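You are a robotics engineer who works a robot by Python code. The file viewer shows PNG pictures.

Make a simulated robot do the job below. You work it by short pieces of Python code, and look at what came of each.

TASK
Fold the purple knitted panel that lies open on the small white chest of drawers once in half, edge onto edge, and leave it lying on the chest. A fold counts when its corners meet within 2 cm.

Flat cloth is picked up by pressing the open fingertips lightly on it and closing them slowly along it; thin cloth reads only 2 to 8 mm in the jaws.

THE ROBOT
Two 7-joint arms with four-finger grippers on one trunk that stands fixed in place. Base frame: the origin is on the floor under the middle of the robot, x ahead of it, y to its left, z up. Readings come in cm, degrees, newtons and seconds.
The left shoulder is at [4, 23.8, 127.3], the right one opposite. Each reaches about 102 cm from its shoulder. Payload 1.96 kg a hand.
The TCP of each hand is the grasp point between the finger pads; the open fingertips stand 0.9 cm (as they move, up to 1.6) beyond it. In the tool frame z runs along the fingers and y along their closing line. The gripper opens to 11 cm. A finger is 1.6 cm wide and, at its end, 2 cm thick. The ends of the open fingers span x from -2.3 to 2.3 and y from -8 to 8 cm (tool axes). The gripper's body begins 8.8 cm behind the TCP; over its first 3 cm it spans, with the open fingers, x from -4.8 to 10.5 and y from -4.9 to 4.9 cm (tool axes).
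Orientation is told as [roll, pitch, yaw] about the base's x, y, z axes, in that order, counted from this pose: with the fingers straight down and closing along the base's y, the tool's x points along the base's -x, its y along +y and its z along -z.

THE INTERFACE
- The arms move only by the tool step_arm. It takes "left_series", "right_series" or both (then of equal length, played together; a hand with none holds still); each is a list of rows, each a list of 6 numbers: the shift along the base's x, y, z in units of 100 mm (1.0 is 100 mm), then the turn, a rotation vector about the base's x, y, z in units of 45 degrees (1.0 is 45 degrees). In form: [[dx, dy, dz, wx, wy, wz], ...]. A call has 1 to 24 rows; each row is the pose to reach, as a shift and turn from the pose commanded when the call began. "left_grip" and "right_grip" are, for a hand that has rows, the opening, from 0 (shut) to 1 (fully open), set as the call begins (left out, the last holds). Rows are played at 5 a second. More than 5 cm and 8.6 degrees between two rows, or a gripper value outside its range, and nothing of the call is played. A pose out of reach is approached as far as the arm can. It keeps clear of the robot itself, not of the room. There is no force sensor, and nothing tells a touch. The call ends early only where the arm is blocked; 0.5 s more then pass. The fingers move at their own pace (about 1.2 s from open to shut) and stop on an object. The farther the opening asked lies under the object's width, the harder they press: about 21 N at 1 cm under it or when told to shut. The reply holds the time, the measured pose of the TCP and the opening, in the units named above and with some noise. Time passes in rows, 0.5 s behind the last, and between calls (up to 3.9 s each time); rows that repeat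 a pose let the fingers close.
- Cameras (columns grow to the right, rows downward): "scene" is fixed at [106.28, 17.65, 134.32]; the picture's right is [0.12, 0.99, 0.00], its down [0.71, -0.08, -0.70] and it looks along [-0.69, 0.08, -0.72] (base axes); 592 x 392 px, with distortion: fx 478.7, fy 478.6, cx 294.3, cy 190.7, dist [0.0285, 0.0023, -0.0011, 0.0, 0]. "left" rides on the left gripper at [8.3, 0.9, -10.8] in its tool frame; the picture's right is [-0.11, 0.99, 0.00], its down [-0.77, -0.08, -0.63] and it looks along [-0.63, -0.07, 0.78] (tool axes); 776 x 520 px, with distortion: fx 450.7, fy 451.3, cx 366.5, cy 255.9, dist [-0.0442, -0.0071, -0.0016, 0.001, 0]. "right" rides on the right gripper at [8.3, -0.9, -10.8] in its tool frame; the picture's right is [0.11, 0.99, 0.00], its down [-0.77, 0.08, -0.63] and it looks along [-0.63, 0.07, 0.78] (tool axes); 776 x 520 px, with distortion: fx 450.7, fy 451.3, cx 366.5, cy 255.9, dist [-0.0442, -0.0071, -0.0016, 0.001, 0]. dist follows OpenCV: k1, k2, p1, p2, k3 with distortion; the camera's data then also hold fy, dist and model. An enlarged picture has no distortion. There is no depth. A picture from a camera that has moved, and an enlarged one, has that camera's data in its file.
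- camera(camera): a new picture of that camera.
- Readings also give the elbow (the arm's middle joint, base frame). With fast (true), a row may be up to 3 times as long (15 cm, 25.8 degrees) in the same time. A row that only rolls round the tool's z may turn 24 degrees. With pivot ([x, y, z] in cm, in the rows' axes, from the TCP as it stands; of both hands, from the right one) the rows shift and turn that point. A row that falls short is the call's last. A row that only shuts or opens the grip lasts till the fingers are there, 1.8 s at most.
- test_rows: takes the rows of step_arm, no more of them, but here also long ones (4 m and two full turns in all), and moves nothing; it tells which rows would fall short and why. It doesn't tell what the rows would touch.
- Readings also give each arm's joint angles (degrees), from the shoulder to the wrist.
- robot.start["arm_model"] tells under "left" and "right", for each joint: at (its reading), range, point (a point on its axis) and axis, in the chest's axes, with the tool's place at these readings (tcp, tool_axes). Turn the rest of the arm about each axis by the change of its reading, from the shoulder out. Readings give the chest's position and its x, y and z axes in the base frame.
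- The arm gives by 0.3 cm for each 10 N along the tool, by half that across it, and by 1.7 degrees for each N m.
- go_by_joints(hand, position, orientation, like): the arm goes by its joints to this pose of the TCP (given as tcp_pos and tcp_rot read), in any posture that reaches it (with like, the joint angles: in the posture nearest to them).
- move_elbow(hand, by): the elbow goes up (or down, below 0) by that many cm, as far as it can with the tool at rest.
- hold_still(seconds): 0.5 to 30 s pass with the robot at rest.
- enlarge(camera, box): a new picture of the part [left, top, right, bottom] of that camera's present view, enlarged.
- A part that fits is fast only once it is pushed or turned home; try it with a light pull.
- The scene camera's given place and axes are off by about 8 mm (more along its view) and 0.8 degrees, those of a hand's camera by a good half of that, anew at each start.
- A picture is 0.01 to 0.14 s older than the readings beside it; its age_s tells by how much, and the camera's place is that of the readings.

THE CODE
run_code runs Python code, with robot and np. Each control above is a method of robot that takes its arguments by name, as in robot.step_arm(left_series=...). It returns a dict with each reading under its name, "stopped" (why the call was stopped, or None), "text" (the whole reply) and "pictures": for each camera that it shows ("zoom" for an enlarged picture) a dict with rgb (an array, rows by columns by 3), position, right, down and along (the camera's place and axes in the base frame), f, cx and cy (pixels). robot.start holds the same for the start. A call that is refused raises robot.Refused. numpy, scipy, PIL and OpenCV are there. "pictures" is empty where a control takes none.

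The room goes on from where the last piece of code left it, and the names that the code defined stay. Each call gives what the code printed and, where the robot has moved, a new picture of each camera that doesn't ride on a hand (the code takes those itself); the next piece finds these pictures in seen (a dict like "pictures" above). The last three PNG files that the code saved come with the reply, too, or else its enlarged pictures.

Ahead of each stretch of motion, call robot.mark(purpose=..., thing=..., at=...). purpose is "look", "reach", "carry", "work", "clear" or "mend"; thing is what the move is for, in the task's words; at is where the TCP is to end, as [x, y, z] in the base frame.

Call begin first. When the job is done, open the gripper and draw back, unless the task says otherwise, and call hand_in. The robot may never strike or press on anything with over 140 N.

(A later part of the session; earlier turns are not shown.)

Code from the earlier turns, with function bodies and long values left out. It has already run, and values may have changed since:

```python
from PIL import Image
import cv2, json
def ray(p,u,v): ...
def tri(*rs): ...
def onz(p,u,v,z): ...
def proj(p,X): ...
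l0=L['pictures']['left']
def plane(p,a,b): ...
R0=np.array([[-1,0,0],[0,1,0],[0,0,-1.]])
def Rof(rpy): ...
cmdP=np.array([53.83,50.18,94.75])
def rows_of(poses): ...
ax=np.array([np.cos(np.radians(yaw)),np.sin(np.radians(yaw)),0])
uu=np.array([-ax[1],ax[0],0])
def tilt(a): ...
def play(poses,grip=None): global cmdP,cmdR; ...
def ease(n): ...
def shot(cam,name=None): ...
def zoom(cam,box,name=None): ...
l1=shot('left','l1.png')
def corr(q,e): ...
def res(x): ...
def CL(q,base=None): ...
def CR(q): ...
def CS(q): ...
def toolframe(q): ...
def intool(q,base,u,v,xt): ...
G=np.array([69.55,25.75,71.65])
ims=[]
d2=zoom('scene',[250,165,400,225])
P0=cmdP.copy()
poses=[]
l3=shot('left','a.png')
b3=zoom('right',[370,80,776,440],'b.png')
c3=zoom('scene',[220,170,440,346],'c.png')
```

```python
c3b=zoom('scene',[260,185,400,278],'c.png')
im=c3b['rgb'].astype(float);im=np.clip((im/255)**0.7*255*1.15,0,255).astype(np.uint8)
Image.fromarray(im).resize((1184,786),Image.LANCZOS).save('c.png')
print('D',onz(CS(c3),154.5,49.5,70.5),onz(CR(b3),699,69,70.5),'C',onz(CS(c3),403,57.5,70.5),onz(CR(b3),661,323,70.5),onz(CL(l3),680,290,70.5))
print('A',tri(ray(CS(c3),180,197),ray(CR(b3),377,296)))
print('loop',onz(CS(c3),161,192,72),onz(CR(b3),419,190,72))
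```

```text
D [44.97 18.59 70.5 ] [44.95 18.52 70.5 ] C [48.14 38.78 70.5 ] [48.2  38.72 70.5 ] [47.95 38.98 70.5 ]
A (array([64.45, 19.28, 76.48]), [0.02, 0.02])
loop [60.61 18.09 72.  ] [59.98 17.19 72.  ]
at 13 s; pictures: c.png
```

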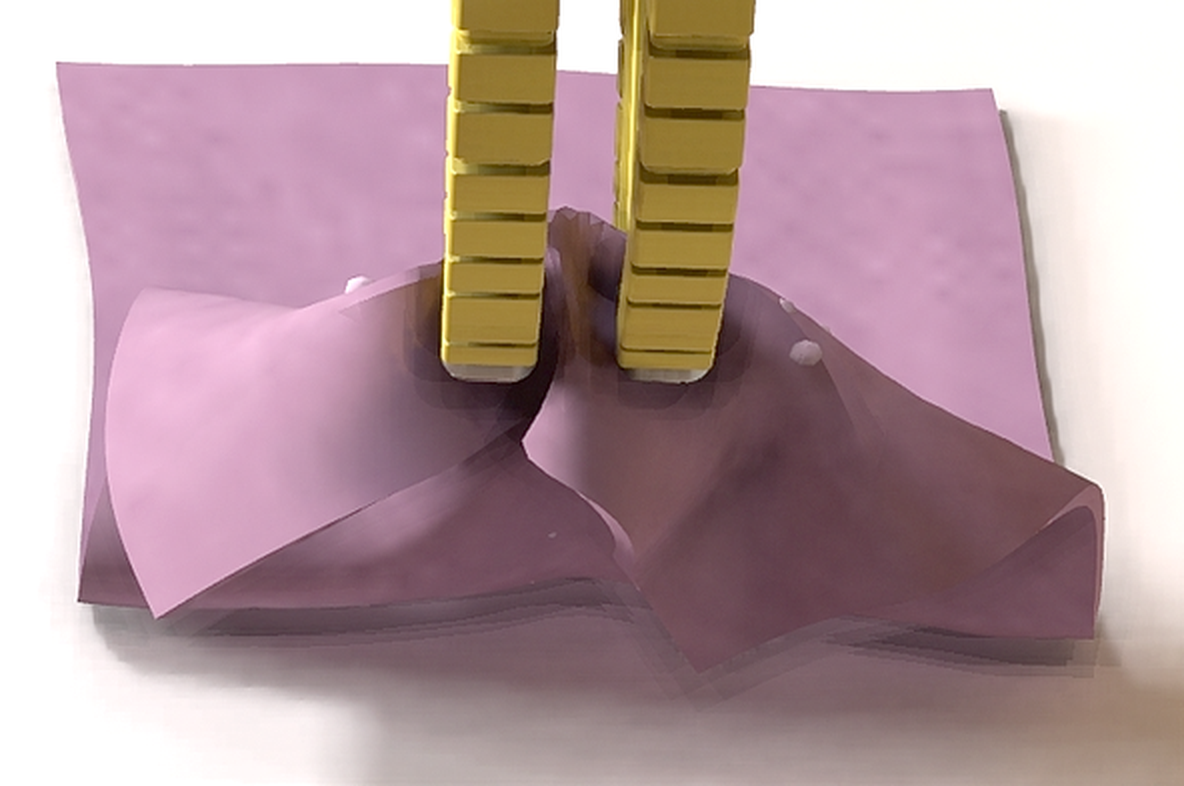

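```python
import time
# 2D strip model, batched. X: toward the fold (+), DC edge at X=0. Units cm, s.
def jaw(w,side):
    # pad line in tool coords (y,z) for opening w ; returns (K,n,2) centres of inner and outer rounded rails
    bend=np.radians(np.interp(w,[0,0.3,2.7,5.0,5.6,11],[62,61,45,31,28,0]))
    s=np.linspace(0,1,13)[None,:];a0=np.radians(18)
    ang=a0-bend[:,None]*s
    d=np.stack([np.sin(ang),np.cos(ang)],-1)
    P=np.cumsum(d*9.6/12,1);P=P-P[:,-1:,:]+np.stack([w/2,np.interp(w,[0,5,11],[0.2,0.65,0.4])],-1)[:,None,:]
    n=np.stack([np.cos(ang),-np.sin(ang)],-1)
    rail=np.concatenate([P+0.5*n,(P+1.4*n)[:,::-1]],1)
    rail[...,0]*=side
    return rail
def sim(cases,T=5.2,dt=2e-4,snap=()):
    K=len(cases);N=31;h=1.0;g=981.
    par={k:np.array([c[k] for c in cases],float) for k in cases[0]}
    B=par['Lg']**3*g; ks=2e6; kc=6e5; rad=0.15
    x=np.zeros((K,N,2));x[...,0]=np.arange(N);x[...,1]=rad;x[:,24:28,1]+=0.05;v=np.zeros_like(x)
    sm=lambda t:(lambda q:q*q*(3-2*q))(np.clip(t,0,1))
    def state(t):
        w=5-4.6*sm(t/0.4)*np.ones(K)
        s=sm((t-0.4)/1.4);th=np.pi*s
        X0=25.5+2.3*sm(t/0.4)*0+2.3*0
        X0=23+w/2
        X=X0+(par['d']-X0)*(1-np.cos(th))/2; Zz=0.9+(par['h']-0.9)*s+7*np.sin(th)
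        ph=np.radians(par['phi'])*s**1.5
        tr=t-2.3
        if tr>0:
            w=np.minimum(0.4+9*tr,par['w'])
            Zz=Zz+par['kz']*(w-0.4)/2*np.sin(ph);X=X+par['kx']*(w-0.4)/2*np.cos(ph)
            q=sm((tr-par['t1'])/par['t2']);X=X-q*par['rx'];Zz=Zz+q*par['rz']
        return w,X,Zz,ph
    def world(p,X,Zz,ph):
        ez=np.stack([np.sin(ph),-np.cos(ph)],-1);ey=np.stack([np.cos(ph),np.sin(ph)],-1)
        return np.stack([X,Zz],-1)[:,None,:]+p[...,:1]*ey[:,None,:]+p[...,1:]*ez[:,None,:]
    out={};idx=np.arange(N);an={}
    def contact(key,pen,n,vrel,mu):
        fn=np.maximum(kc*pen-300*(vrel*n).sum(-1)*(pen>0),0)*(pen>0)
        tv=np.stack([-n[...,1],n[...,0]],-1);vt=(vrel*tv).sum(-1)
        a=an.get(key,0)+vt*dt;lim=mu*fn/kc;a=np.clip(a,-lim,lim);an[key]=a
        return fn[...,None]*n-np.clip(kc*a+300*vt,-mu*fn,mu*fn)[...,None]*tv
    up=np.zeros((K,N,2));up[...,1]=1;rails=None
    for it in range(int(T/dt)):
        t=it*dt;f=np.zeros_like(x);f[...,1]=-g;f-=3*v
        e=x[:,1:]-x[:,:-1];l=np.linalg.norm(e,axis=-1,keepdims=True);u=e/l;dv=v[:,1:]-v[:,:-1]
        fs=(ks*(l-h)+200*(dv*u).sum(-1,keepdims=True))*u;f[:,:-1]+=fs;f[:,1:]-=fs
        nn=np.stack([-u[...,1],u[...,0]],-1)/l;om=(dv*nn).sum(-1)
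        th=np.arctan2(u[:,:-1,0]*u[:,1:,1]-u[:,:-1,1]*u[:,1:,0],(u[:,:-1]*u[:,1:]).sum(-1))
        M=B[:,None]*(th+0.01*(om[:,1:]-om[:,:-1]));tq=np.zeros((K,N-1));tq[:,:-1]+=M;tq[:,1:]-=M
        fb=tq[...,None]*nn;f[:,1:]+=fb;f[:,:-1]-=fb
        fl=np.where((idx>17)&(t>1.2),3*rad,rad)
        f+=contact('f',fl-x[...,1],up,v,0.6)
        if it%10==0:
            w,X,Zz,ph=state(t);w2,X2,Z2,ph2=state(t+10*dt)
            if t<2.3:
                pp=lambda w:np.stack([np.stack([-w/2,0*w+.7],-1),np.stack([w/2,0*w+.7],-1),np.stack([-w/2-.2,0*w-.3],-1),np.stack([w/2+.2,0*w-.3],-1)],1)
                pin=world(pp(w),X,Zz,ph);pv=(world(pp(w2),X2,Z2,ph2)-pin)/(10*dt)
            else:
                rails=[world(jaw(w,s_),X,Zz,ph) for s_ in(-1,1)]
                rv=[(world(jaw(w2,s_),X2,Z2,ph2)-r_)/(10*dt) for s_,r_ in zip((-1,1),rails)]
                cs=[]
                for r_,v_ in zip(rails,rv):
                    a_=r_[:,None,:-1];d_=r_[:,None,1:]-a_;q=x[:,19:,None]-a_
                    s_=np.clip((q*d_).sum(-1)/(d_*d_).sum(-1),0,1);cp=a_+s_[...,None]*d_
                    j=((x[:,19:,None]-cp)**2).sum(-1).argmin(-1);kk=np.arange(K)[:,None]
                    cs.append([cp[kk,np.arange(N-19)[None],j],v_[kk,j]])
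        if t<2.3 or rails is None:
            pin=pin+pv*dt;k2=sm((t-0.35)/0.2)
            f[:,[23,28,24,27]]+=np.array([1,1,k2*.3,k2*.3])[None,:,None]*(5e5*(pin-x[:,[23,28,24,27]])+300*(pv-v[:,[23,28,24,27]]))
        else:
            for i,c_ in enumerate(cs):
                c_[0]=c_[0]+c_[1]*dt;q=x[:,19:]-c_[0];dd=np.linalg.norm(q,axis=-1)
                f[:,19:]+=contact(i,min(0.65,0.45+(t-2.3))-dd,q/dd[...,None],v[:,19:]-c_[1],par['mu'][:,None])
        v+=f*dt;x+=v*dt
        for ts in snap:
            if abs(t-ts)<dt/2: out[ts]=(x.copy(),rails)
    return x,out
cases=[]
for phi,hh in ((25,2.3),(45,2.8),(65,3.2)):
  for (w,kz,kx,t1,t2,rx,rz) in ((4,1,1,0.6,1.0,9,5),(4,1,0,0.6,1.0,6,8),(8,1,0,1.0,1.0,9,5),(8,1,1,1.0,1.0,9,5),(8,1,0,0.1,1.0,9,5)):
    for Lg in (1.5,2.0,2.6):
        cases.append(dict(phi=phi,h=hh,d=7.0,w=w,kz=kz,kx=kx,t1=t1,t2=t2,rx=rx,rz=rz,Lg=Lg,mu=1.2))
t0=time.time();xf,out=sim(cases,T=4.8,snap=(2.25,2.7,3.2,3.6,4.0));print(time.time()-t0)
for i in range(0,len(cases),3): print({k:v for k,v in cases[i].items() if k not in('Lg','mu')},xf[i:i+3,-1,0]-xf[i:i+3,0,0],xf[i:i+3,0,0])
def draw(ids,name):
    W,H=260,130;img=np.full((H*len(ids),W*6,3),255,np.uint8)
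    for r_,i in enumerate(ids):
        for c_,(xx,rl) in enumerate(list(out.values())+[(xf,None)]):
            tf=lambda p:np.int32(np.c_[c_*W+60+p[:,0]*11,r_*H+H-8-np.minimum(p[:,1],11)*11])
            cv2.polylines(img,[tf(xx[i])],False,(140,40,140),2)
            if rl is not None:
                for q in rl: cv2.polylines(img,[tf(q[i])],False,(200,160,0),1)
    Image.fromarray(img).save(name)
draw([1,7,16,19,22,28,31,37],'sim.png')
```

```text
24.960966110229492
{'phi': 25, 'h': 2.3, 'd': 7.0, 'w': 4, 'kz': 1, 'kx': 1, 't1': 0.6, 't2': 1.0, 'rx': 9, 'rz': 5} [ 7.54  9.75 11.57] [0.16 0.23 0.32]
{'phi': 25, 'h': 2.3, 'd': 7.0, 'w': 4, 'kz': 1, 'kx': 0, 't1': 0.6, 't2': 1.0, 'rx': 6, 'rz': 8} [ 7.54  8.87 10.19] [0.16 0.23 0.32]
{'phi': 25, 'h': 2.3, 'd': 7.0, 'w': 8, 'kz': 1, 'kx': 0, 't1': 1.0, 't2': 1.0, 'rx': 9, 'rz': 5} [ 7.54  9.44 10.1 ] [0.16 0.23 0.32]
{'phi': 25, 'h': 2.3, 'd': 7.0, 'w': 8, 'kz': 1, 'kx': 1, 't1': 1.0, 't2': 1.0, 'rx': 9, 'rz': 5} [ 7.54  9.76 11.56] [0.16 0.23 0.32]
{'phi': 25, 'h': 2.3, 'd': 7.0, 'w': 8, 'kz': 1, 'kx': 0, 't1': 0.1, 't2': 1.0, 'rx': 9, 'rz': 5} [7.53 8.29 7.52] [0.16 0.23 0.32]
{'phi': 45, 'h': 2.8, 'd': 7.0, 'w': 4, 'kz': 1, 'kx': 1, 't1': 0.6, 't2': 1.0, 'rx': 9, 'rz': 5} [ 7.93 12.9  13.43] [0.2  0.26 0.37]
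{'phi': 45, 'h': 2.8, 'd': 7.0, 'w': 4, 'kz': 1, 'kx': 0, 't1': 0.6, 't2': 1.0, 'rx': 6, 'rz': 8} [ 7.92 11.86 12.13] [0.2  0.26 0.37]
{'phi': 45, 'h': 2.8, 'd': 7.0, 'w': 8, 'kz': 1, 'kx': 0, 't1': 1.0, 't2': 1.0, 'rx': 9, 'rz': 5} [ 7.92 11.86 11.87] [0.2  0.26 0.37]
{'phi': 45, 'h': 2.8, 'd': 7.0, 'w': 8, 'kz': 1, 'kx': 1, 't1': 1.0, 't2': 1.0, 'rx': 9, 'rz': 5} [ 7.93 12.9  13.42] [0.2  0.26 0.37]
{'phi': 45, 'h': 2.8, 'd': 7.0, 'w': 8, 'kz': 1, 'kx': 0, 't1': 0.1, 't2': 1.0, 'rx': 9, 'rz': 5} [ 7.99 10.88 -3.95] [0.2  0.26 0.37]
{'phi': 65, 'h': 3.2, 'd': 7.0, 'w': 4, 'kz': 1, 'kx': 1, 't1': 0.6, 't2': 1.0, 'rx': 9, 'rz': 5} [ 8.33 14.82 12.83] [0.24 0.29 0.42]
{'phi': 65, 'h': 3.2, 'd': 7.0, 'w': 4, 'kz': 1, 'kx': 0, 't1': 0.6, 't2': 1.0, 'rx': 6, 'rz': 8} [ 8.21 14.05 12.24] [0.24 0.29 0.42]
{'phi': 65, 'h': 3.2, 'd': 7.0, 'w': 8, 'kz': 1, 'kx': 0, 't1': 1.0, 't2': 1.0, 'rx': 9, 'rz': 5} [ 8.21 13.83 11.87] [0.24 0.29 0.42]
{'phi': 65, 'h': 3.2, 'd': 7.0, 'w': 8, 'kz': 1, 'kx': 1, 't1': 1.0, 't2': 1.0, 'rx': 9, 'rz': 5} [ 8.33 14.79 13.28] [0.24 0.29 0.42]
{'phi': 65, 'h': 3.2, 'd': 7.0, 'w': 8, 'kz': 1, 'kx': 0, 't1': 0.1, 't2': 1.0, 'rx': 9, 'rz': 5} [ 8.22 10.01  8.43] [0.24 0.29 0.42]
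at 13 s; pictures: sim.png
```

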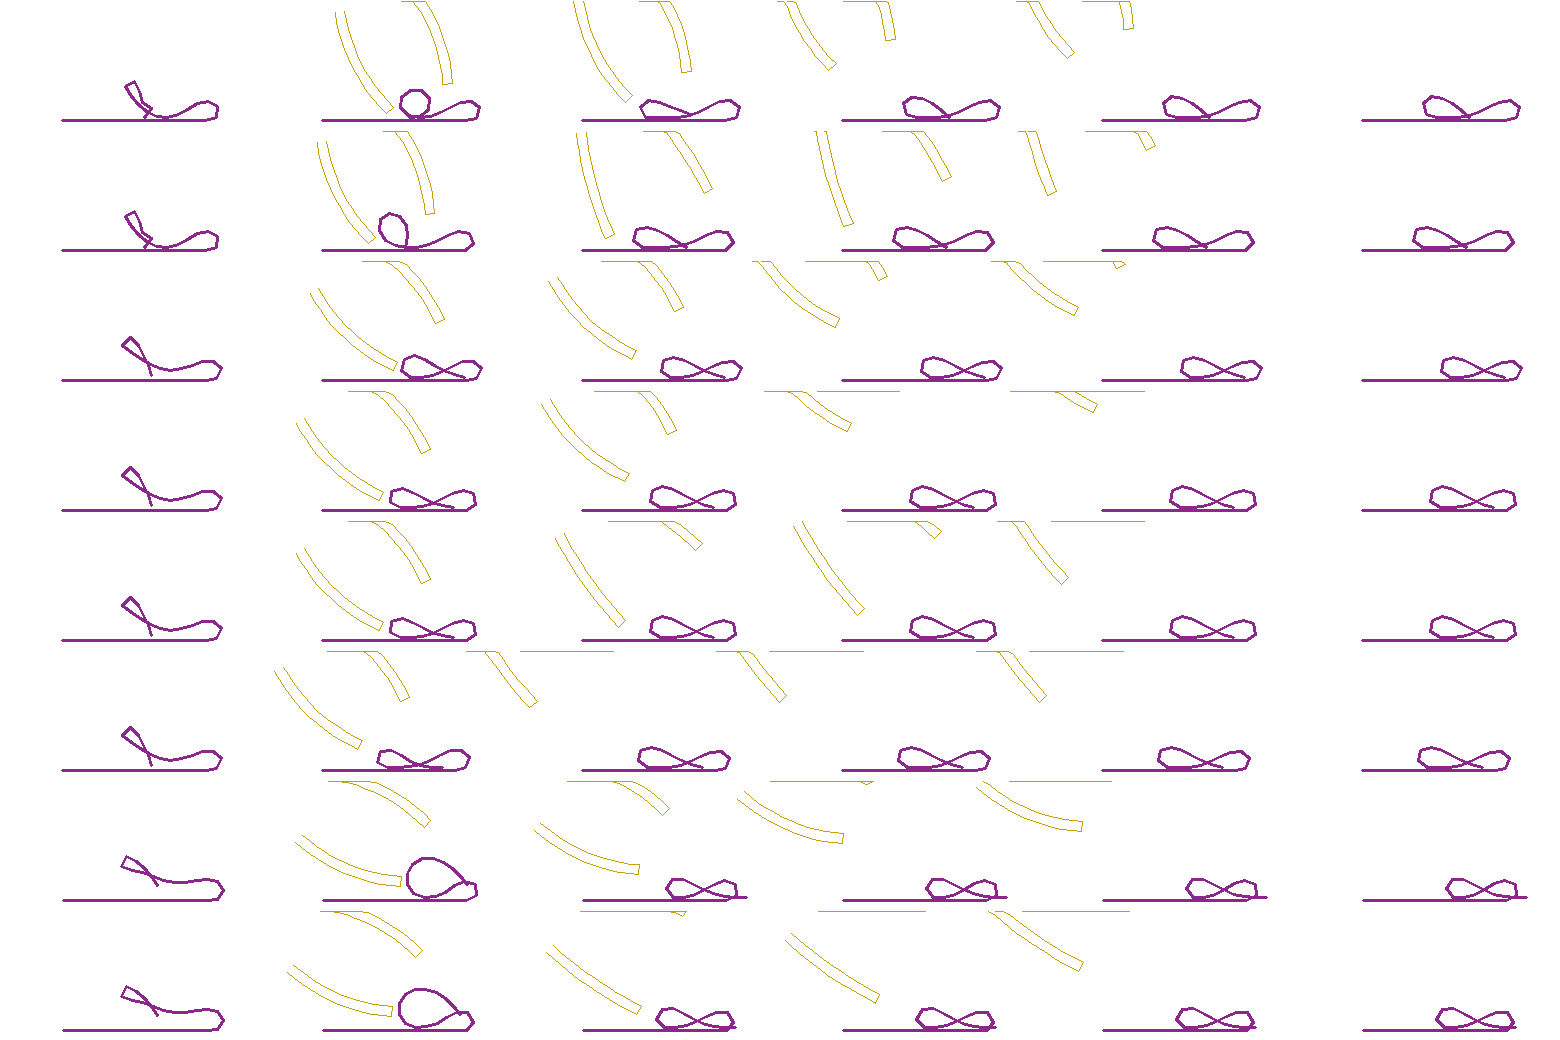

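```python
def mount(q,tcp,rpy):
    Rw=Rof(rpy).as_matrix()@R0
    return Rw.T@(q['position']-tcp),Rw.T@np.c_[q['right'],q['down'],q['along']]
mo,Mt=mount(l0,np.array([53.87,50.16,94.73]),[0,0,52.9]);print(mo,Mt)
print(mount(l1,np.array([69.55,26.09,77.49]),[-.2,-.1,81.3]))
def toolframe(q):
    Rw=np.c_[q['right'],q['down'],q['along']]@np.linalg.inv(Mt)
    return q['position']-Rw@mo,Rw
print('closed',np.array([intool(l3,l3,*uv,2.15)[1:] for uv in [(357,196),(425,268),(468,335),(489,410),(492,500)]]))
print('closed back',np.array([intool(l3,l3,*uv,2.15)[1:] for uv in [(415,172),(468,212),(530,262),(597,335),(661,450)]]))
print('closed L',np.array([intool(l3,l3,*uv,2.15)[1:] for uv in [(338,198),(275,270),(225,340),(185,420),(160,500)]]))
print('5.6',np.array([intool(l1,l1,*uv,2.15)[1:] for uv in [(443,178),(478,255),(497,320),(500,400),(497,510)]]))
print('11',np.array([intool(l0,l0,*uv,2.15)[1:] for uv in [(560,172),(542,320),(510,510)]]))
import os;print(os.cpu_count())
print('Bcorner rays', [onz(CS(c3b),351,334,z_) for z_ in (73,74,75,76,77)])
print('right dog ear', [onz(CS(c3b),550,244,z_) for z_ in (73,74,75,76,77)])
print('right loop', [onz(CS(c3b),546,318,z_) for z_ in (71,72)])
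print('left top', [onz(CS(c3b),70,144,z_) for z_ in (76,78,80)])
```

```text
[  8.53   0.93 -10.7 ] [[-0.1  -0.77 -0.63]
 [ 0.99 -0.08 -0.07]
 [ 0.   -0.63  0.78]]
(array([  8.41,   1.07, -10.72]), array([[-0.1 , -0.77, -0.63],
       [ 0.99, -0.08, -0.06],
       [-0.  , -0.63,  0.78]]))
closed [[ 0.2  -0.17]
 [ 1.78 -3.44]
 [ 2.38 -5.43]
 [ 2.45 -7.01]
 [ 2.22 -8.41]]
closed back [[ 1.91  0.88]
 [ 3.07 -1.42]
 [ 4.06 -3.52]
 [ 4.68 -5.66]
 [ 4.78 -7.87]]
closed L [[-0.33 -0.19]
 [-1.67 -3.1 ]
 [-2.37 -5.15]
 [-2.65 -6.9 ]
 [-2.64 -8.24]]
5.6 [[ 2.67  0.39]
 [ 3.   -3.14]
 [ 2.99 -5.12]
 [ 2.66 -6.85]
 [ 2.26 -8.54]]
11 [[ 5.91  0.16]
 [ 3.82 -5.2 ]
 [ 2.43 -8.55]]
2
Bcorner rays [array([64.15, 29.29, 73.  ]), array([64.84, 29.1 , 74.  ]), array([65.54, 28.91, 75.  ]), array([66.23, 28.71, 76.  ]), array([66.93, 28.52, 77.  ])]
right dog ear [array([60.88, 37.56, 73.  ]), array([61.62, 37.23, 74.  ]), array([62.37, 36.9 , 75.  ]), array([63.12, 36.57, 76.  ]), array([63.87, 36.25, 77.  ])]
right loop [array([62.85, 37.19, 71.  ]), array([63.54, 36.88, 72.  ])]
left top [array([56.45, 19.67, 76.  ]), array([58.17, 19.59, 78.  ]), array([59.89, 19.52, 80.  ])]
at 13 s; pictures: none, as the robot has not moved
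```

```python
src=r'''
import numpy as np, scipy.sparse as sp, copy
from scipy.spatial import cKDTree
NX,NY=31,21;N=NX*NY
I=np.arange(N).reshape(NX,NY);UV=np.stack(np.meshgrid(np.arange(NX),np.arange(NY)-10,indexing='ij'),-1).reshape(-1,2).astype(float)
def op(*terms):
    n=terms[0][1].size
    return sum(sp.csr_matrix((np.full(n,c),(np.arange(n),i.ravel())),shape=(n,N)) for c,i in terms)
Ds=[op((1.,I[1:]),(-1.,I[:-1])),op((1.,I[:,1:]),(-1.,I[:,:-1])),op((1.,I[1:,1:]),(-1.,I[:-1,:-1])),op((1.,I[1:,:-1]),(-1.,I[:-1,1:]))]
D=sp.vstack(Ds).tocsr();DT=D.T.tocsr();L0=np.linalg.norm(D@UV,axis=1)
Uu=op((1.,I[2:]),(-2.,I[1:-1]),(1.,I[:-2]));Vv=op((1.,I[:,2:]),(-2.,I[:,1:-1]),(1.,I[:,:-2]));Uv=op((1.,I[1:,1:]),(-1.,I[1:,:-1]),(-1.,I[:-1,1:]),(1.,I[:-1,:-1]))
KB=(Uu.T@Uu+Vv.T@Vv+2*Uv.T@Uv).tocsr()
def finger(w):
    bend=np.radians(np.interp(w,[0,2.7,5.6,11],[54,41,28,0]));ang=np.radians(20)-bend*np.linspace(0,1,13)
    d=np.stack([np.sin(ang),np.cos(ang)],-1);n=np.stack([np.cos(ang),-np.sin(ang)],-1)
    P=np.cumsum(d*9.6/12,0);P=P-P[-1]+[w/2,np.interp(w,[0,5.6,11],[0.0,0.6,0.3])]
    return P+0.9*n,d,n
def frame(ph):
    ez=np.array([np.sin(ph),0,-np.cos(ph)]);ey=np.array([np.cos(ph),0,np.sin(ph)]);return np.c_[[0,1.,0],ey,ez]
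def sm(t): t=min(max(t,0),1);return t*t*(3-2*t)
class C:
    def __init__(s,Lg,ks,ksh,mu=1.2,mus=0.5):
        s.B=Lg**3*981;s.k=np.where(L0>1.2,ksh,ks);s.mu=mu;s.mus=mus
        s.x=np.c_[UV,np.full(N,0.15)];s.x[:,2]+=0.25*np.exp(-((UV[:,0]-25.8)/1.5)**2);s.v=np.zeros((N,3));s.af=np.zeros((N,3));s.ag=np.zeros((N,3));s.pin=None;s.fing=False
    def run(s,T,fn,dt=4e-4):
        x,v=s.x,s.v;kc=4e5;nsub=10
        for blk in range(int(round(T/dt/nsub))):
            t=blk*nsub*dt;w,P,ph=fn(t);w2,P2,ph2=fn(t+nsub*dt);F=frame(ph);F2=frame(ph2);P=np.array(P,float);P2=np.array(P2,float)
            if s.pin is not None:
                ids,pf=s.pin;pp=P+pf(w)@F.T;pv=(P2+pf(w2)@F2.T-pp)/(nsub*dt)
            if blk%2==0:
                pr=cKDTree(x).query_pairs(1.0,output_type='ndarray');pr=pr[np.abs(UV[pr[:,0]]-UV[pr[:,1]]).max(1)>2.5]
                r0=0.4+0.45*np.clip((np.linalg.norm(x[pr[:,0]]-P,axis=1)-2.5)/2+(w-0.5)/3*s.fing,0,1)
            cn=[]
            if s.fing:
                q=(x-P)@F;near=np.where((np.abs(q[:,0])<3)&(q[:,2]<2.3)&(q[:,2]>-10)&(np.abs(q[:,1])<9))[0];q=q[near];sg=np.sign(q[:,1]);sx=np.sign(q[:,0])
                c,d,n=finger(w);c2,_,_=finger(w2);yz=np.c_[np.abs(q[:,1]),q[:,2]]
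                j=((yz[:,None]-c[None])**2).sum(-1).argmin(1);r=yz-c[j];a=(r*n[j]).sum(1);b=np.where(j==12,(r*d[j]).sum(1)-0.15,-1);xx=np.abs(q[:,0])-1.3
                e=np.c_[np.sign(xx)*np.maximum(np.abs(xx)-0.5,0),np.sign(a)*np.maximum(np.abs(a)-0.45,0),np.maximum(b,0)];dd=np.linalg.norm(e,axis=1)
                m=(dd<0.9)&(dd>1e-6);cn=near[m];e=e[m]/dd[m,None];jj=j[m];nyz=e[:,1:2]*n[jj]+e[:,2:3]*d[jj]
                nw=np.c_[e[:,0]*sx[m],nyz[:,0]*sg[m],nyz[:,1]]@F.T;pen0=0.55-dd[m];x0=x[cn].copy()
                dc=(c2-c)[jj];q2=q[m]+np.c_[0*dc[:,0],dc[:,0]*sg[m],dc[:,1]];fv=(P2+q2@F2.T-x0)/(nsub*dt)
                keep=np.zeros(N,bool);keep[cn]=True;s.ag[~keep]=0
            for k in range(nsub):
                e=D@x;l=np.sqrt(np.einsum('ij,ij->i',e,e));dl=np.einsum('ij,ij->i',D@v,e)/l
                f=-(DT@(e*((s.k*(l-L0)+60*dl)/l)[:,None]))-s.B*(KB@(x+0.003*v))-3*v;f[:,2]-=981
                fnn=np.maximum(kc*(0.15-x[:,2])-300*v[:,2],0)*(x[:,2]<0.15);a=s.af+v*dt;a[:,2]=0;na=np.sqrt(np.einsum('ij,ij->i',a,a))+1e-12
                s.af=a*np.minimum(1,0.5*fnn/kc/na)[:,None];f-=kc*s.af;f[:,2]+=fnn;f[:,:2]-=30*v[:,:2]*(fnn>0)[:,None]
                if len(pr):
                    e=x[pr[:,0]]-x[pr[:,1]];l=np.sqrt(np.einsum('ij,ij->i',e,e))+1e-9;u=e/l[:,None];dv=v[pr[:,0]]-v[pr[:,1]];vn=np.einsum('ij,ij->i',dv,u)
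                    fm=np.maximum(1e5*(r0-l)-50*vn,0)*(l<r0);vt=dv-vn[:,None]*u;nt=np.sqrt(np.einsum('ij,ij->i',vt,vt))+1e-9
                    ff=u*fm[:,None]-vt*np.minimum(s.mus*fm/nt,300)[:,None]
                    for c_ in range(3): f[:,c_]+=np.bincount(pr[:,0],ff[:,c_],N)-np.bincount(pr[:,1],ff[:,c_],N)
                if s.pin is not None: f[ids]+=1e6*(pp+pv*k*dt-x[ids])+500*(pv-v[ids])
                if len(cn):
                    pen=pen0-((x[cn]-x0-fv*k*dt)*nw).sum(1);dv=v[cn]-fv;vn=(dv*nw).sum(1);fm=np.maximum(kc*np.minimum(pen,0.15)-300*vn,0)*(pen>0)
                    a=s.ag[cn]+dv*dt;a-=(a*nw).sum(1)[:,None]*nw;a*=np.minimum(1,s.mu*fm/kc/(np.linalg.norm(a,axis=1)+1e-12))[:,None];s.ag[cn]=a
                    f[cn]+=nw*fm[:,None]-kc*a
                v+=f*dt;x+=v*dt
        return s
def grasp(s):
    ids=np.r_[I[22,[8,9,11,12]],I[29,[8,9,11,12]]];Y=UV[ids,1];sg=np.sign(UV[ids,0]-25.5)
    s.pin=(ids,lambda w:np.c_[Y,sg*(w/2+1.0),0*Y+1.15])
    s.run(0.6,lambda t:(5-4.5*sm(t/0.5),(25.5,0,1.3),0))
    ids=np.r_[I[23,[8,9,11,12]],I[24,[8,9,11,12]],I[27,[8,9,11,12]],I[28,[8,9,11,12]]]
    q0=(s.x[ids]-[25.5,0,1.3])@frame(0);q1=np.c_[UV[ids,1],np.sign(UV[ids,0]-25.5)*np.repeat([.4,.15,.15,.4],4),np.repeat([.55,-.4,-.4,.55],4)]
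    s.pin=(ids,lambda w:q0+(q1-q0)*(0.5-w)/0.2)
    s.run(0.2,lambda t:(0.5-0.2*sm(t/0.15),(25.5,0,1.3),0))
    s.pin=(ids,lambda w:q1)
    def f(t):
        u=sm(t/0.9);th=u*np.pi/2;return 0.3,(25.5-8.6*(1-np.cos(th)),0,1.3+9.6*np.sin(th)),np.radians(15*u*u)
    return s.run(1.3,f)
'''
open('mycloth.py','w').write(src)
import importlib,sys;sys.path.insert(0,'.');import mycloth as mc;importlib.reload(mc)
Dn=np.array([44.96,18.56,70.45]);Cn=np.array([48.12,38.8,70.45]);Mn=(Dn+Cn)/2
def toW(s): 
    x=s.x;x0=(x[mc.I[0,0]]+x[mc.I[0,-1]])/2
    return Mn+np.outer(x[:,0]-x0[0],-uu)+np.outer(x[:,1]-x0[1],ax)+np.outer(x[:,2]-0.15,[0,0,1])
def projN(p,X):
    q=X-p['position'];c=np.c_[q@p['right'],q@p['down'],q@p['along']]
    K=np.array([[p['f'],0,p['cx']],[0,p.get('fy',p['f']),p['cy']],[0,0,1.]])
    return cv2.projectPoints(c,np.zeros(3),np.zeros(3),K,np.array(p.get('dist',np.zeros(5)),float))[0][:,0],c[:,2]
def render(p,X,bg=None):
    uv,dep=projN(p,X);img=np.full_like(p['rgb'],235) if bg is None else bg.copy();I=mc.I
    Q=np.stack([I[:-1,:-1],I[1:,:-1],I[1:,1:],I[:-1,1:]],-1).reshape(-1,4)
    for q in Q[np.argsort(-dep[Q].mean(1))]:
        n=np.cross(X[q[2]]-X[q[0]],X[q[3]]-X[q[1]]);n/=np.linalg.norm(n);d=n@(p['position']-X[q[0]]);sh=0.45+0.55*abs(n@np.array([.3,-.5,.8]))
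        cv2.fillConvexPoly(img,np.int32(uv[q]),tuple(float(c*sh) for c in((200,120,190) if d>0 else (120,140,210))))
    return img
t0=time.time();sims={};ims=[]
for par in ((1.8,4e5,1e5),(2.4,4e5,1e5),(3.0,4e5,1e5),(2.4,1e5,3e4)):
    s=mc.grasp(mc.C(*par));sims[par]=s;X=toW(s);print(par,time.time()-t0,'A',X[mc.I[-1,0]],'DC',s.x[mc.I[0,10]],'apex',X[mc.I[8:20,0]][:,0].max());ims.append(render(CS(c3b),X))
Image.fromarray(np.vstack([np.hstack(ims[:2]),np.hstack(ims[2:])])).save('sim.png')
```

```text
(1.8, 400000.0, 100000.0) 2.316152572631836 A [62.27 25.9  73.51] DC [2.05 0.   0.15] apex 62.373954176415644
(2.4, 400000.0, 100000.0) 4.739335536956787 A [61.94 17.09 77.29] DC [2.06 0.   0.15] apex 59.0013518319555
/workdir/runs/start0/mycloth.py:45: RuntimeWarning: invalid value encountered in divide
  e=D@x;l=np.sqrt(np.einsum('ij,ij->i',e,e));dl=np.einsum('ij,ij->i',D@v,e)/l
/workdir/runs/start0/mycloth.py:48: RuntimeWarning: invalid value encountered in divide
  s.af=a*np.minimum(1,0.5*fnn/kc/na)[:,None];f-=kc*s.af;f[:,2]+=fnn;f[:,:2]-=30*v[:,:2]*(fnn>0)[:,None]
/workdir/runs/start0/mycloth.py:48: RuntimeWarning: invalid value encountered in multiply
  s.af=a*np.minimum(1,0.5*fnn/kc/na)[:,None];f-=kc*s.af;f[:,2]+=fnn;f[:,:2]-=30*v[:,:2]*(fnn>0)[:,None]
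/workdir/runs/start0/mycloth.py:46: RuntimeWarning: invalid value encountered in subtract
  f=-(DT@(e*((s.k*(l-L0)+60*dl)/l)[:,None]))-s.B*(KB@(x+0.003*v))-3*v;f[:,2]-=981
Traceback (most recent call last):
  File "code15", line 94, in <module>
    s=mc.grasp(mc.C(*par));sims[par]=s;X=toW(s);print(par,time.time()-t0,'A',X[mc.I[-1,0]],'DC',s.x[mc.I[0,10]],'apex',X[mc.I[8:20,0]][:,0].max());ims.append(render(CS(c3b),X))
ValueError: data must be finite, check for nan or inf values
at 13 s; pictures: none, as the robot has not moved
```

```python
src=src.replace('0.003*v','0.001*v').replace('60*dl','40*dl');open('mycloth.py','w').write(src);importlib.reload(mc)
t0=time.time();sims={};ims=[]
for par in ((1.8,4e5,1e5),(2.1,4e5,1e5),(2.4,4e5,1e5),(2.8,4e5,1e5),(1.8,1e5,3e4),(2.1,1e5,3e4),(2.4,1e5,3e4),(2.1,4e5,1e4),(2.4,4e5,1e4)):
    s=mc.grasp(mc.C(*par));sims[par]=s;X=toW(s);print(par,round(time.time()-t0),'A',X[mc.I[-1,0]],'B',X[mc.I[-1,-1]],'DC',s.x[mc.I[0,10]],'apex',X[mc.I[8:20,0]][:,0].max());ims.append(render(CS(c3b),X))
Image.fromarray(np.vstack([np.hstack(ims[i:i+3]) for i in(0,3,6)])).save('sim.png')
```

```text
Traceback (most recent call last):
  File "code16", line 2, in <module>
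    src=src.replace('0.003*v','0.001*v').replace('60*dl','40*dl');open('mycloth.py','w').write(src);importlib.reload(mc)
                                                                                                    ~~~~~~~~~~~~~~~~^^^^
ImportError: module mycloth not in sys.modules
at 13 s; pictures: none, as the robot has not moved
```

```python
import types
def load():
    global mc
    mc=types.ModuleType('m');exec(src,mc.__dict__)
load()
t0=time.time();sims={};ims=[]
for par in ((1.8,4e5,1e5),(2.1,4e5,1e5),(2.4,4e5,1e5),(2.8,4e5,1e5),(1.8,1e5,3e4),(2.1,1e5,3e4),(2.4,1e5,3e4),(2.1,4e5,1e4),(2.4,4e5,1e4)):
    s=mc.grasp(mc.C(*par));sims[par]=s;X=toW(s);print(par,round(time.time()-t0),'A',X[mc.I[-1,0]],'B',X[mc.I[-1,-1]],'DC',s.x[mc.I[0,10]],'apex',X[mc.I[8:20,0]][:,0].max());ims.append(render(CS(c3b),X))
Image.fromarray(np.vstack([np.hstack(ims[i:i+3]) for i in(0,3,6)])).save('sim.png')
```

```text
(1.8, 400000.0, 100000.0) 3 A [62.24 25.91 73.5 ] B [62.37 26.74 73.5 ] DC [2.05 0.   0.15] apex 62.37362750042073
(2.1, 400000.0, 100000.0) 5 A [59.21 19.46 74.87] B [61.35 33.79 74.87] DC [2.07 0.   0.15] apex 58.46260013120443
(2.4, 400000.0, 100000.0) 7 A [62.04 17.05 77.38] B [64.76 35.27 77.38] DC [ 2.07 -0.    0.15] apex 59.01964004257393
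(2.8, 400000.0, 100000.0) 10 A [65.01 17.43 78.58] B [67.49 34.04 78.58] DC [2.05 0.   0.15] apex 59.64628274651803
(1.8, 100000.0, 30000.0) 12 A [65.71 25.39 73.42] B [65.84 26.22 73.42] DC [0.32 0.   0.15] apex 63.271572437774225
(2.1, 100000.0, 30000.0) 15 A [65.96 24.69 73.34] B [66.28 26.82 73.34] DC [ 0.48 -0.    0.15] apex 63.275933025108756
(2.4, 100000.0, 30000.0) 17 A [67.35 19.76 75.4 ] B [69.05 31.13 75.4 ] DC [ 0.45 -0.    0.15] apex 61.419930408372245
(2.1, 400000.0, 10000.0) 19 A [66.5  23.88 73.14] B [67.03 27.44 73.14] DC [ 1.57 -0.    0.15] apex 62.70293108718027
(2.4, 400000.0, 10000.0) 21 A [67.08 19.12 75.32] B [68.97 31.81 75.32] DC [1.59 0.   0.15] apex 61.581988521291706
at 13 s; pictures: sim.png
```

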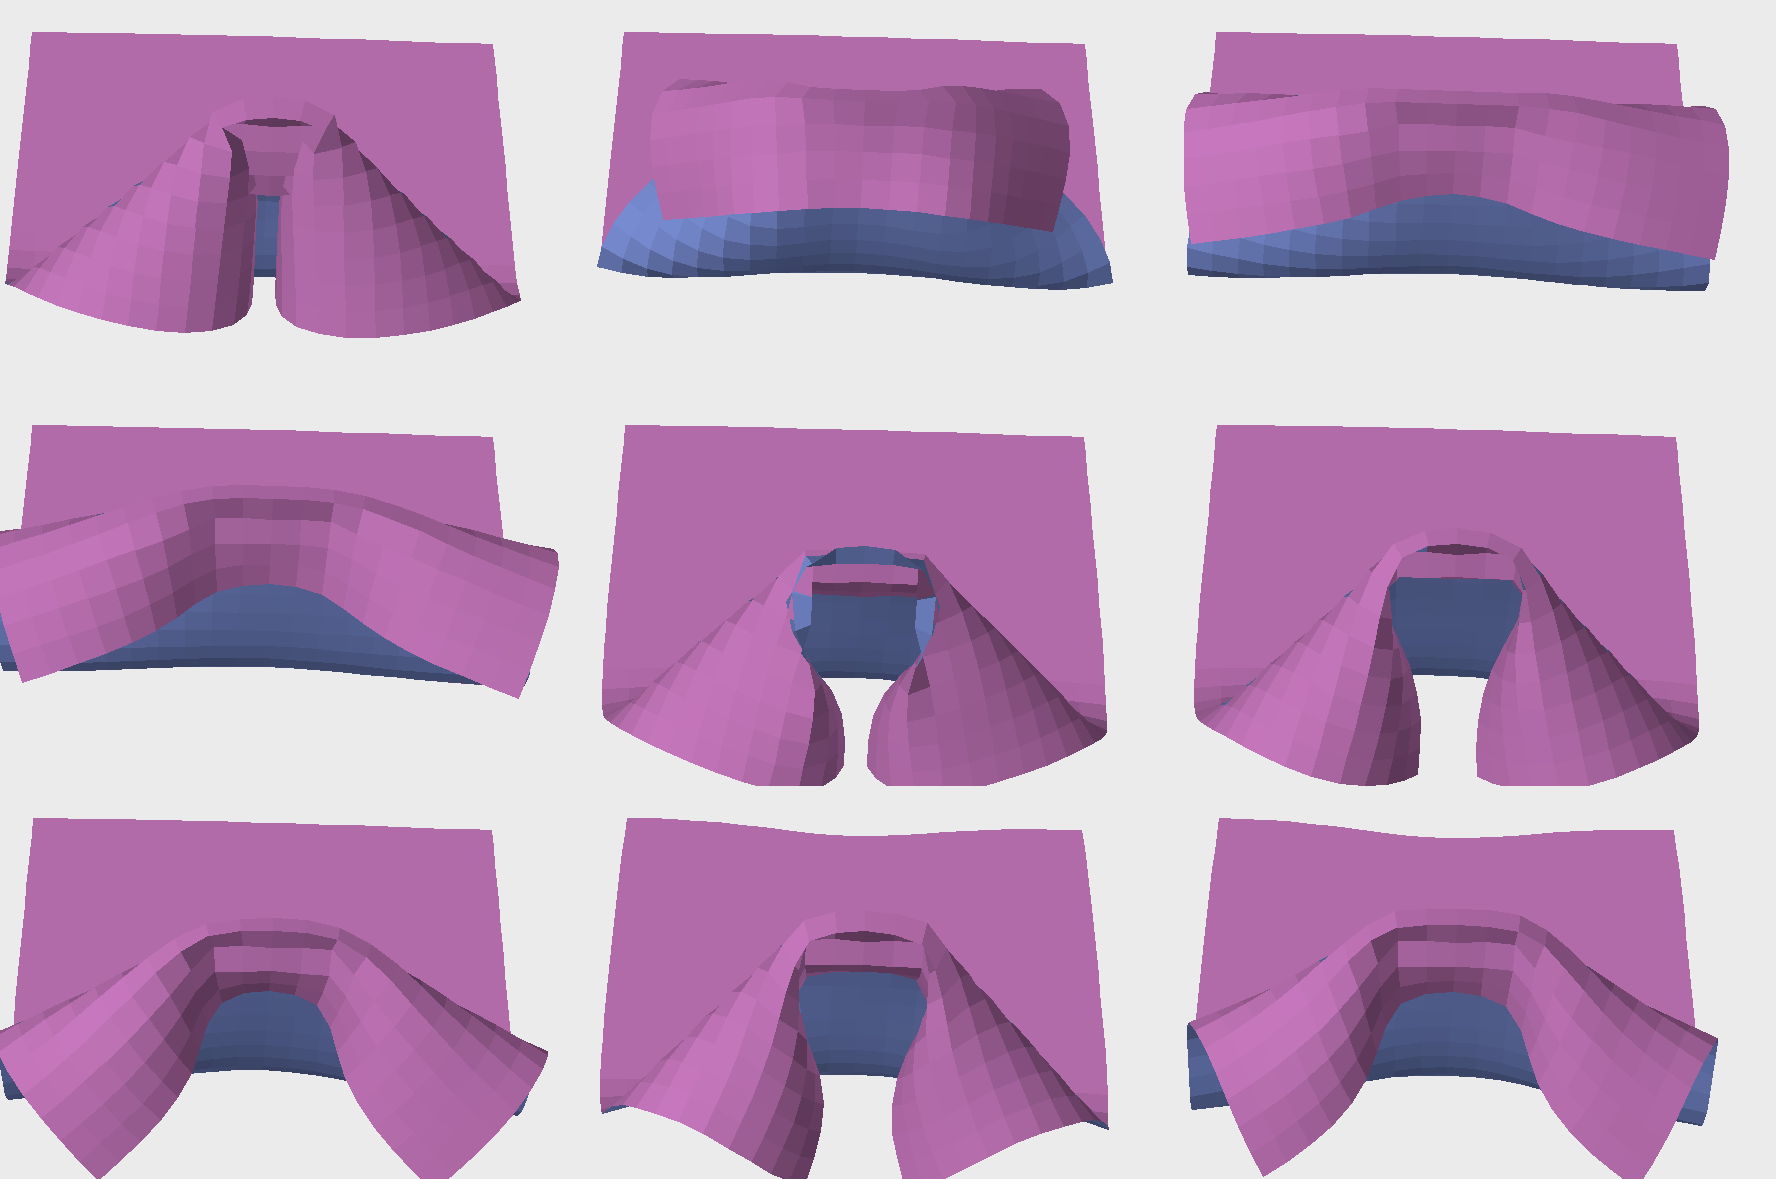

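```python
import copy
fam=[(2.2,2e5,5e4),(2.4,1e5,3e4),(2.25,4e5,2e4),(2.1,4e5,1e5)]
base={p_:mc.grasp(mc.C(*p_)) for p_ in fam}
def second(s,d,h,phi,T=1.0):
    s=copy.copy(s);s.x=s.x.copy();s.v=s.v.copy();s.af=s.af.copy();s.ag=s.ag.copy()
    x0=(s.x[mc.I[0,0],0]+s.x[mc.I[0,-1],0])/2;s.x0=x0
    def f(t):
        u=mc.sm(t/T);th=u*np.pi/2;return 0.3,(16.9+(x0+d-16.9)*np.sin(th),0,h+(10.9-h)*np.cos(th)),np.radians(15+(phi-15)*u)
    s.end=(x0+d,h,phi);return s.run(T+0.2,f)
def cp(s):
    s=copy.copy(s);s.x=s.x.copy();s.v=s.v.copy();s.af=s.af.copy();s.ag=s.ag.copy();return s
def release(s,w1,t1,t2,rx,rz,dphi=0,kx=0,snaps=None):
    s=cp(s);X,h,phi=s.end;s.fing=True;s.pin=None;s.ag[:]=0
    def f(t):
        w=min(0.3+9*t,w1);q=mc.sm((t-t1)/t2);ph=np.radians(phi+dphi*q)
        z=max(h+q*rz,0.5+1.2*np.cos(ph)+(w/2+1.9)*np.sin(ph),0.5+(w/2+1.9)*np.sin(ph))
        return w,(X-q*rx+kx*(w-.3)/2*np.cos(ph),0,z),ph
    T=t1+t2+0.5;n=5
    for k in range(n):
        s.run(T/n,lambda t:f(t+k*T/n))
        if snaps is not None: snaps.append(cp(s))
    return s
def err(s):
    I=mc.I;return np.r_[(s.x[I[-1,0]]-s.x[I[0,0]])[:2],(s.x[I[-1,10]]-s.x[I[0,10]])[0]]
t0=time.time();S2={};ims=[]
for phi,h in ((30,2.7),(60,3.2),(90,5.5)):
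    row=[]
    for p_ in fam:
        s=second(base[p_],7,h,phi);S2[p_,phi]=s;row.append(cv2.resize(render(CS(c3b),toW(s)),None,fx=.7,fy=.7))
    ims.append(np.hstack(row))
Image.fromarray(np.vstack(ims)).save('sim.png')
for phi in (30,60,90):
    for st in ((5,0.6,0.9,9,5),(11,0.3,1.0,9,6)):
        print(phi,st,[err(release(S2[p_,phi],*st)).round(1) for p_ in fam],round(time.time()-t0))
```

```text
30 (5, 0.6, 0.9, 9, 5) [array([9., 0., 9.]), array([-1.5, -0. , -1.5]), array([ 7.8, -0. ,  7.7]), array([9., 0., 9.])] 30
30 (11, 0.3, 1.0, 9, 6) [array([9., 0., 9.]), array([-1.5, -0. , -1.5]), array([-1.5, -0. , -1.5]), array([9., 0., 9.])] 41
60 (5, 0.6, 0.9, 9, 5) [array([8.7, 0. , 8.7]), array([-1.5, -0. , -1.5]), array([-0.5,  0. , -0.5]), array([9., 0., 9.])] 52
60 (11, 0.3, 1.0, 9, 6) [array([9., 0., 9.]), array([-1.5, -0. , -1.5]), array([-0.5, -0. , -0.5]), array([9., 0., 9.])] 63
90 (5, 0.6, 0.9, 9, 5) [array([-0.5,  2.3, -0. ]), array([1.9, 0.3, 3.2]), array([-8.8,  6.3, -8. ]), array([0.8, 2.1, 2.3])] 74
90 (11, 0.3, 1.0, 9, 6) [array([-0.9,  1.4, -0.3]), array([ 3.6, -0.2,  3. ]), array([-9.7,  6.1, -8.1]), array([0.9, 0.9, 1.9])] 85
at 13 s; pictures: sim.png
```

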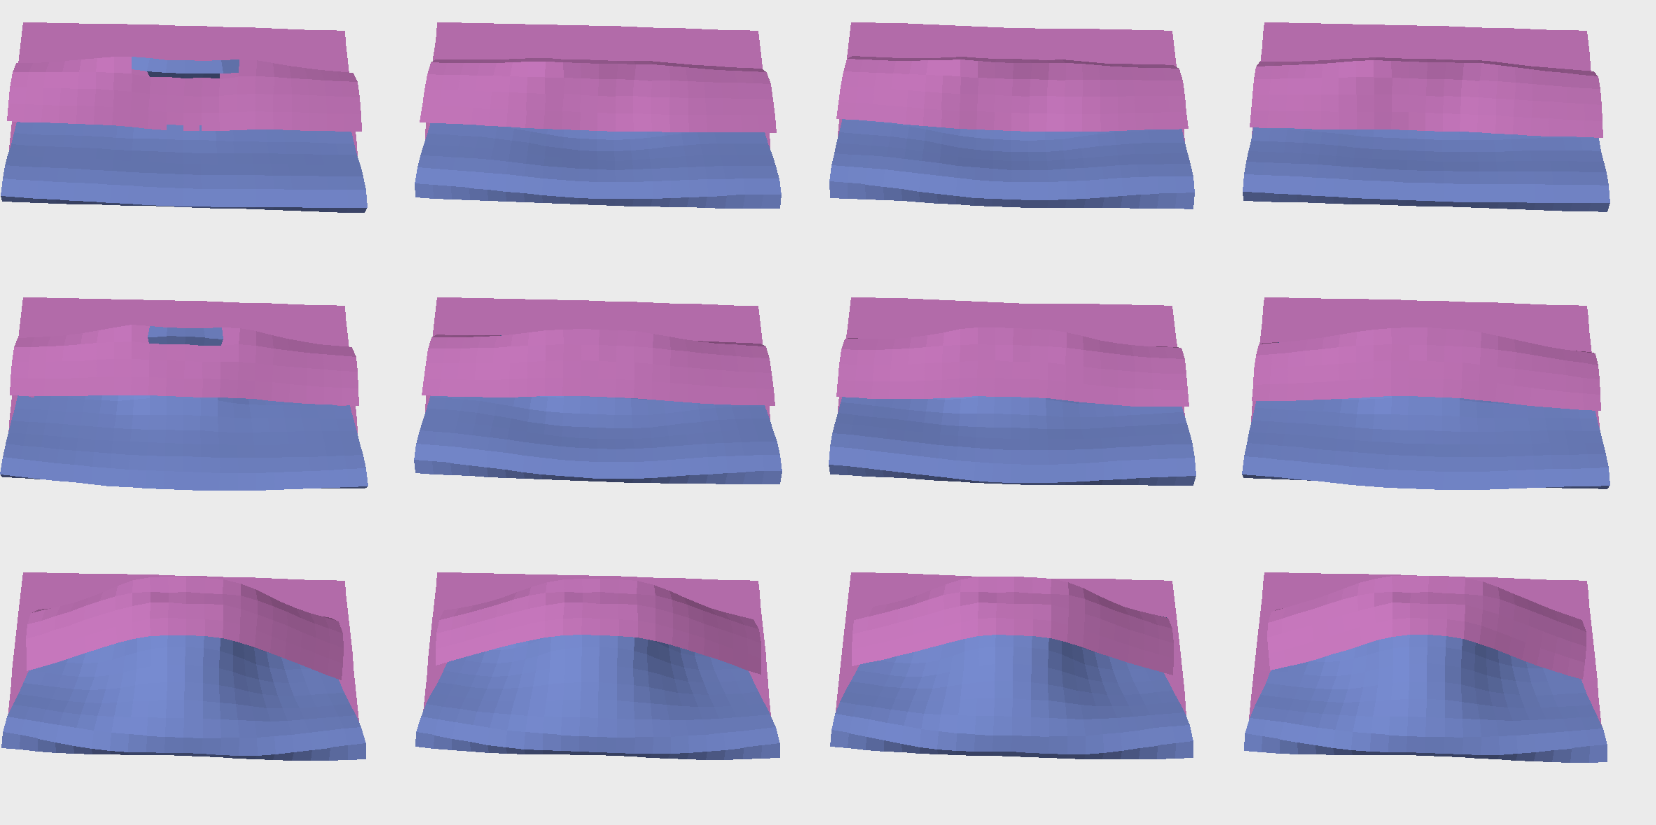

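```python
src=src.replace("self_dummy","").replace("def __init__(s,Lg,ks,ksh,mu=1.2,mus=0.5):","def __init__(s,Lg,ks,ksh,nl=0,mu=1.2,mus=0.5):\n        s.nl=nl")
src=src.replace("                fnn=np.maximum(","                if s.nl:\n                    cc=Uu@x;c2=np.minimum(np.einsum('ij,ij->i',cc,cc),3.6);f-=s.B*s.nl*(UuT@(cc*(c2/6+c2*c2/18)[:,None]))\n                fnn=np.maximum(",1)
src=src.replace("def finger(w):","UuT=Uu.T.tocsr()\ndef finger(w):")
src=src.replace("            cn=[]\n","            cn=[];s.hand=(w,P,ph)\n")
load()
fam=[(2.2,2e5,5e4,0),(2.4,1e5,3e4,0),(2.2,2e5,5e4,1),(2.0,4e5,6e4,1),(2.3,4e5,2e4,1)]
base={p_:mc.grasp(mc.C(*p_)) for p_ in fam}
def side(s,W=300,H=150,sc=11):
    img=np.full((H,W,3),255,np.uint8);x0=s.x0
    tf=lambda p:np.int32(np.c_[110+(p[:,0]-x0)*sc,H-8-p[:,2]*sc])
    cv2.polylines(img,[tf(s.x[mc.I[:,0]])],False,(40,160,40),1);cv2.polylines(img,[tf(s.x[mc.I[:,11]])],False,(140,40,140),2)
    w,P,ph=s.hand;c,d,n=mc.finger(w);o=np.vstack([c-.9*n,(c+.9*n)[-1:]*0+c[-1]-.6*n[-1]+.6*d[-1],[c[-1]+.6*n[-1]+.6*d[-1]],(c+.9*n)[::-1]])
    for sg in(-1,1): cv2.polylines(img,[tf(P+np.c_[0*o[:,0],sg*o[:,0],o[:,1]]@mc.frame(ph).T)],False,(200,150,0),1)
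    return img
t0=time.time();S2={};rows=[]
for phi,h in ((45,2.9),(70,3.5),(90,5.5)):
    es=[]
    for p_ in fam:
        s=second(base[p_],7,h,phi);S2[p_,phi]=s;sn=[s]
        es.append(err(release(s,5,0.6,0.9,9,5,snaps=sn)).round(1))
        if p_ in(fam[0],fam[2],fam[4]): rows.append(np.hstack([side(q) for q in sn]))
    print(phi,es,round(time.time()-t0))
Image.fromarray(np.vstack(rows)).save('sim.png')
Image.fromarray(np.hstack([cv2.resize(render(CS(c3b),toW(base[p_])),None,fx=.6,fy=.6) for p_ in fam])).save('sim2.png')
```

```text
45 [array([9., 0., 9.]), array([-1.5, -0. , -1.5]), array([-0.5,  0. , -0.5]), array([7.6, 0. , 7.6]), array([-0.5,  0. , -0.5])] 22
70 [array([9., 0., 9.]), array([-0.5, -0. , -0.5]), array([-0.5,  0. , -0.5]), array([7.7, 0. , 7.7]), array([-0.5, -0. , -0.5])] 43
90 [array([-0.5,  2.3, -0. ]), array([1.9, 0.3, 3.2]), array([-8.4,  6.2, -7.7]), array([1.9, 1.3, 4. ]), array([-8.5,  6.1, -8. ])] 65
at 13 s; pictures: sim.png, sim2.png
```

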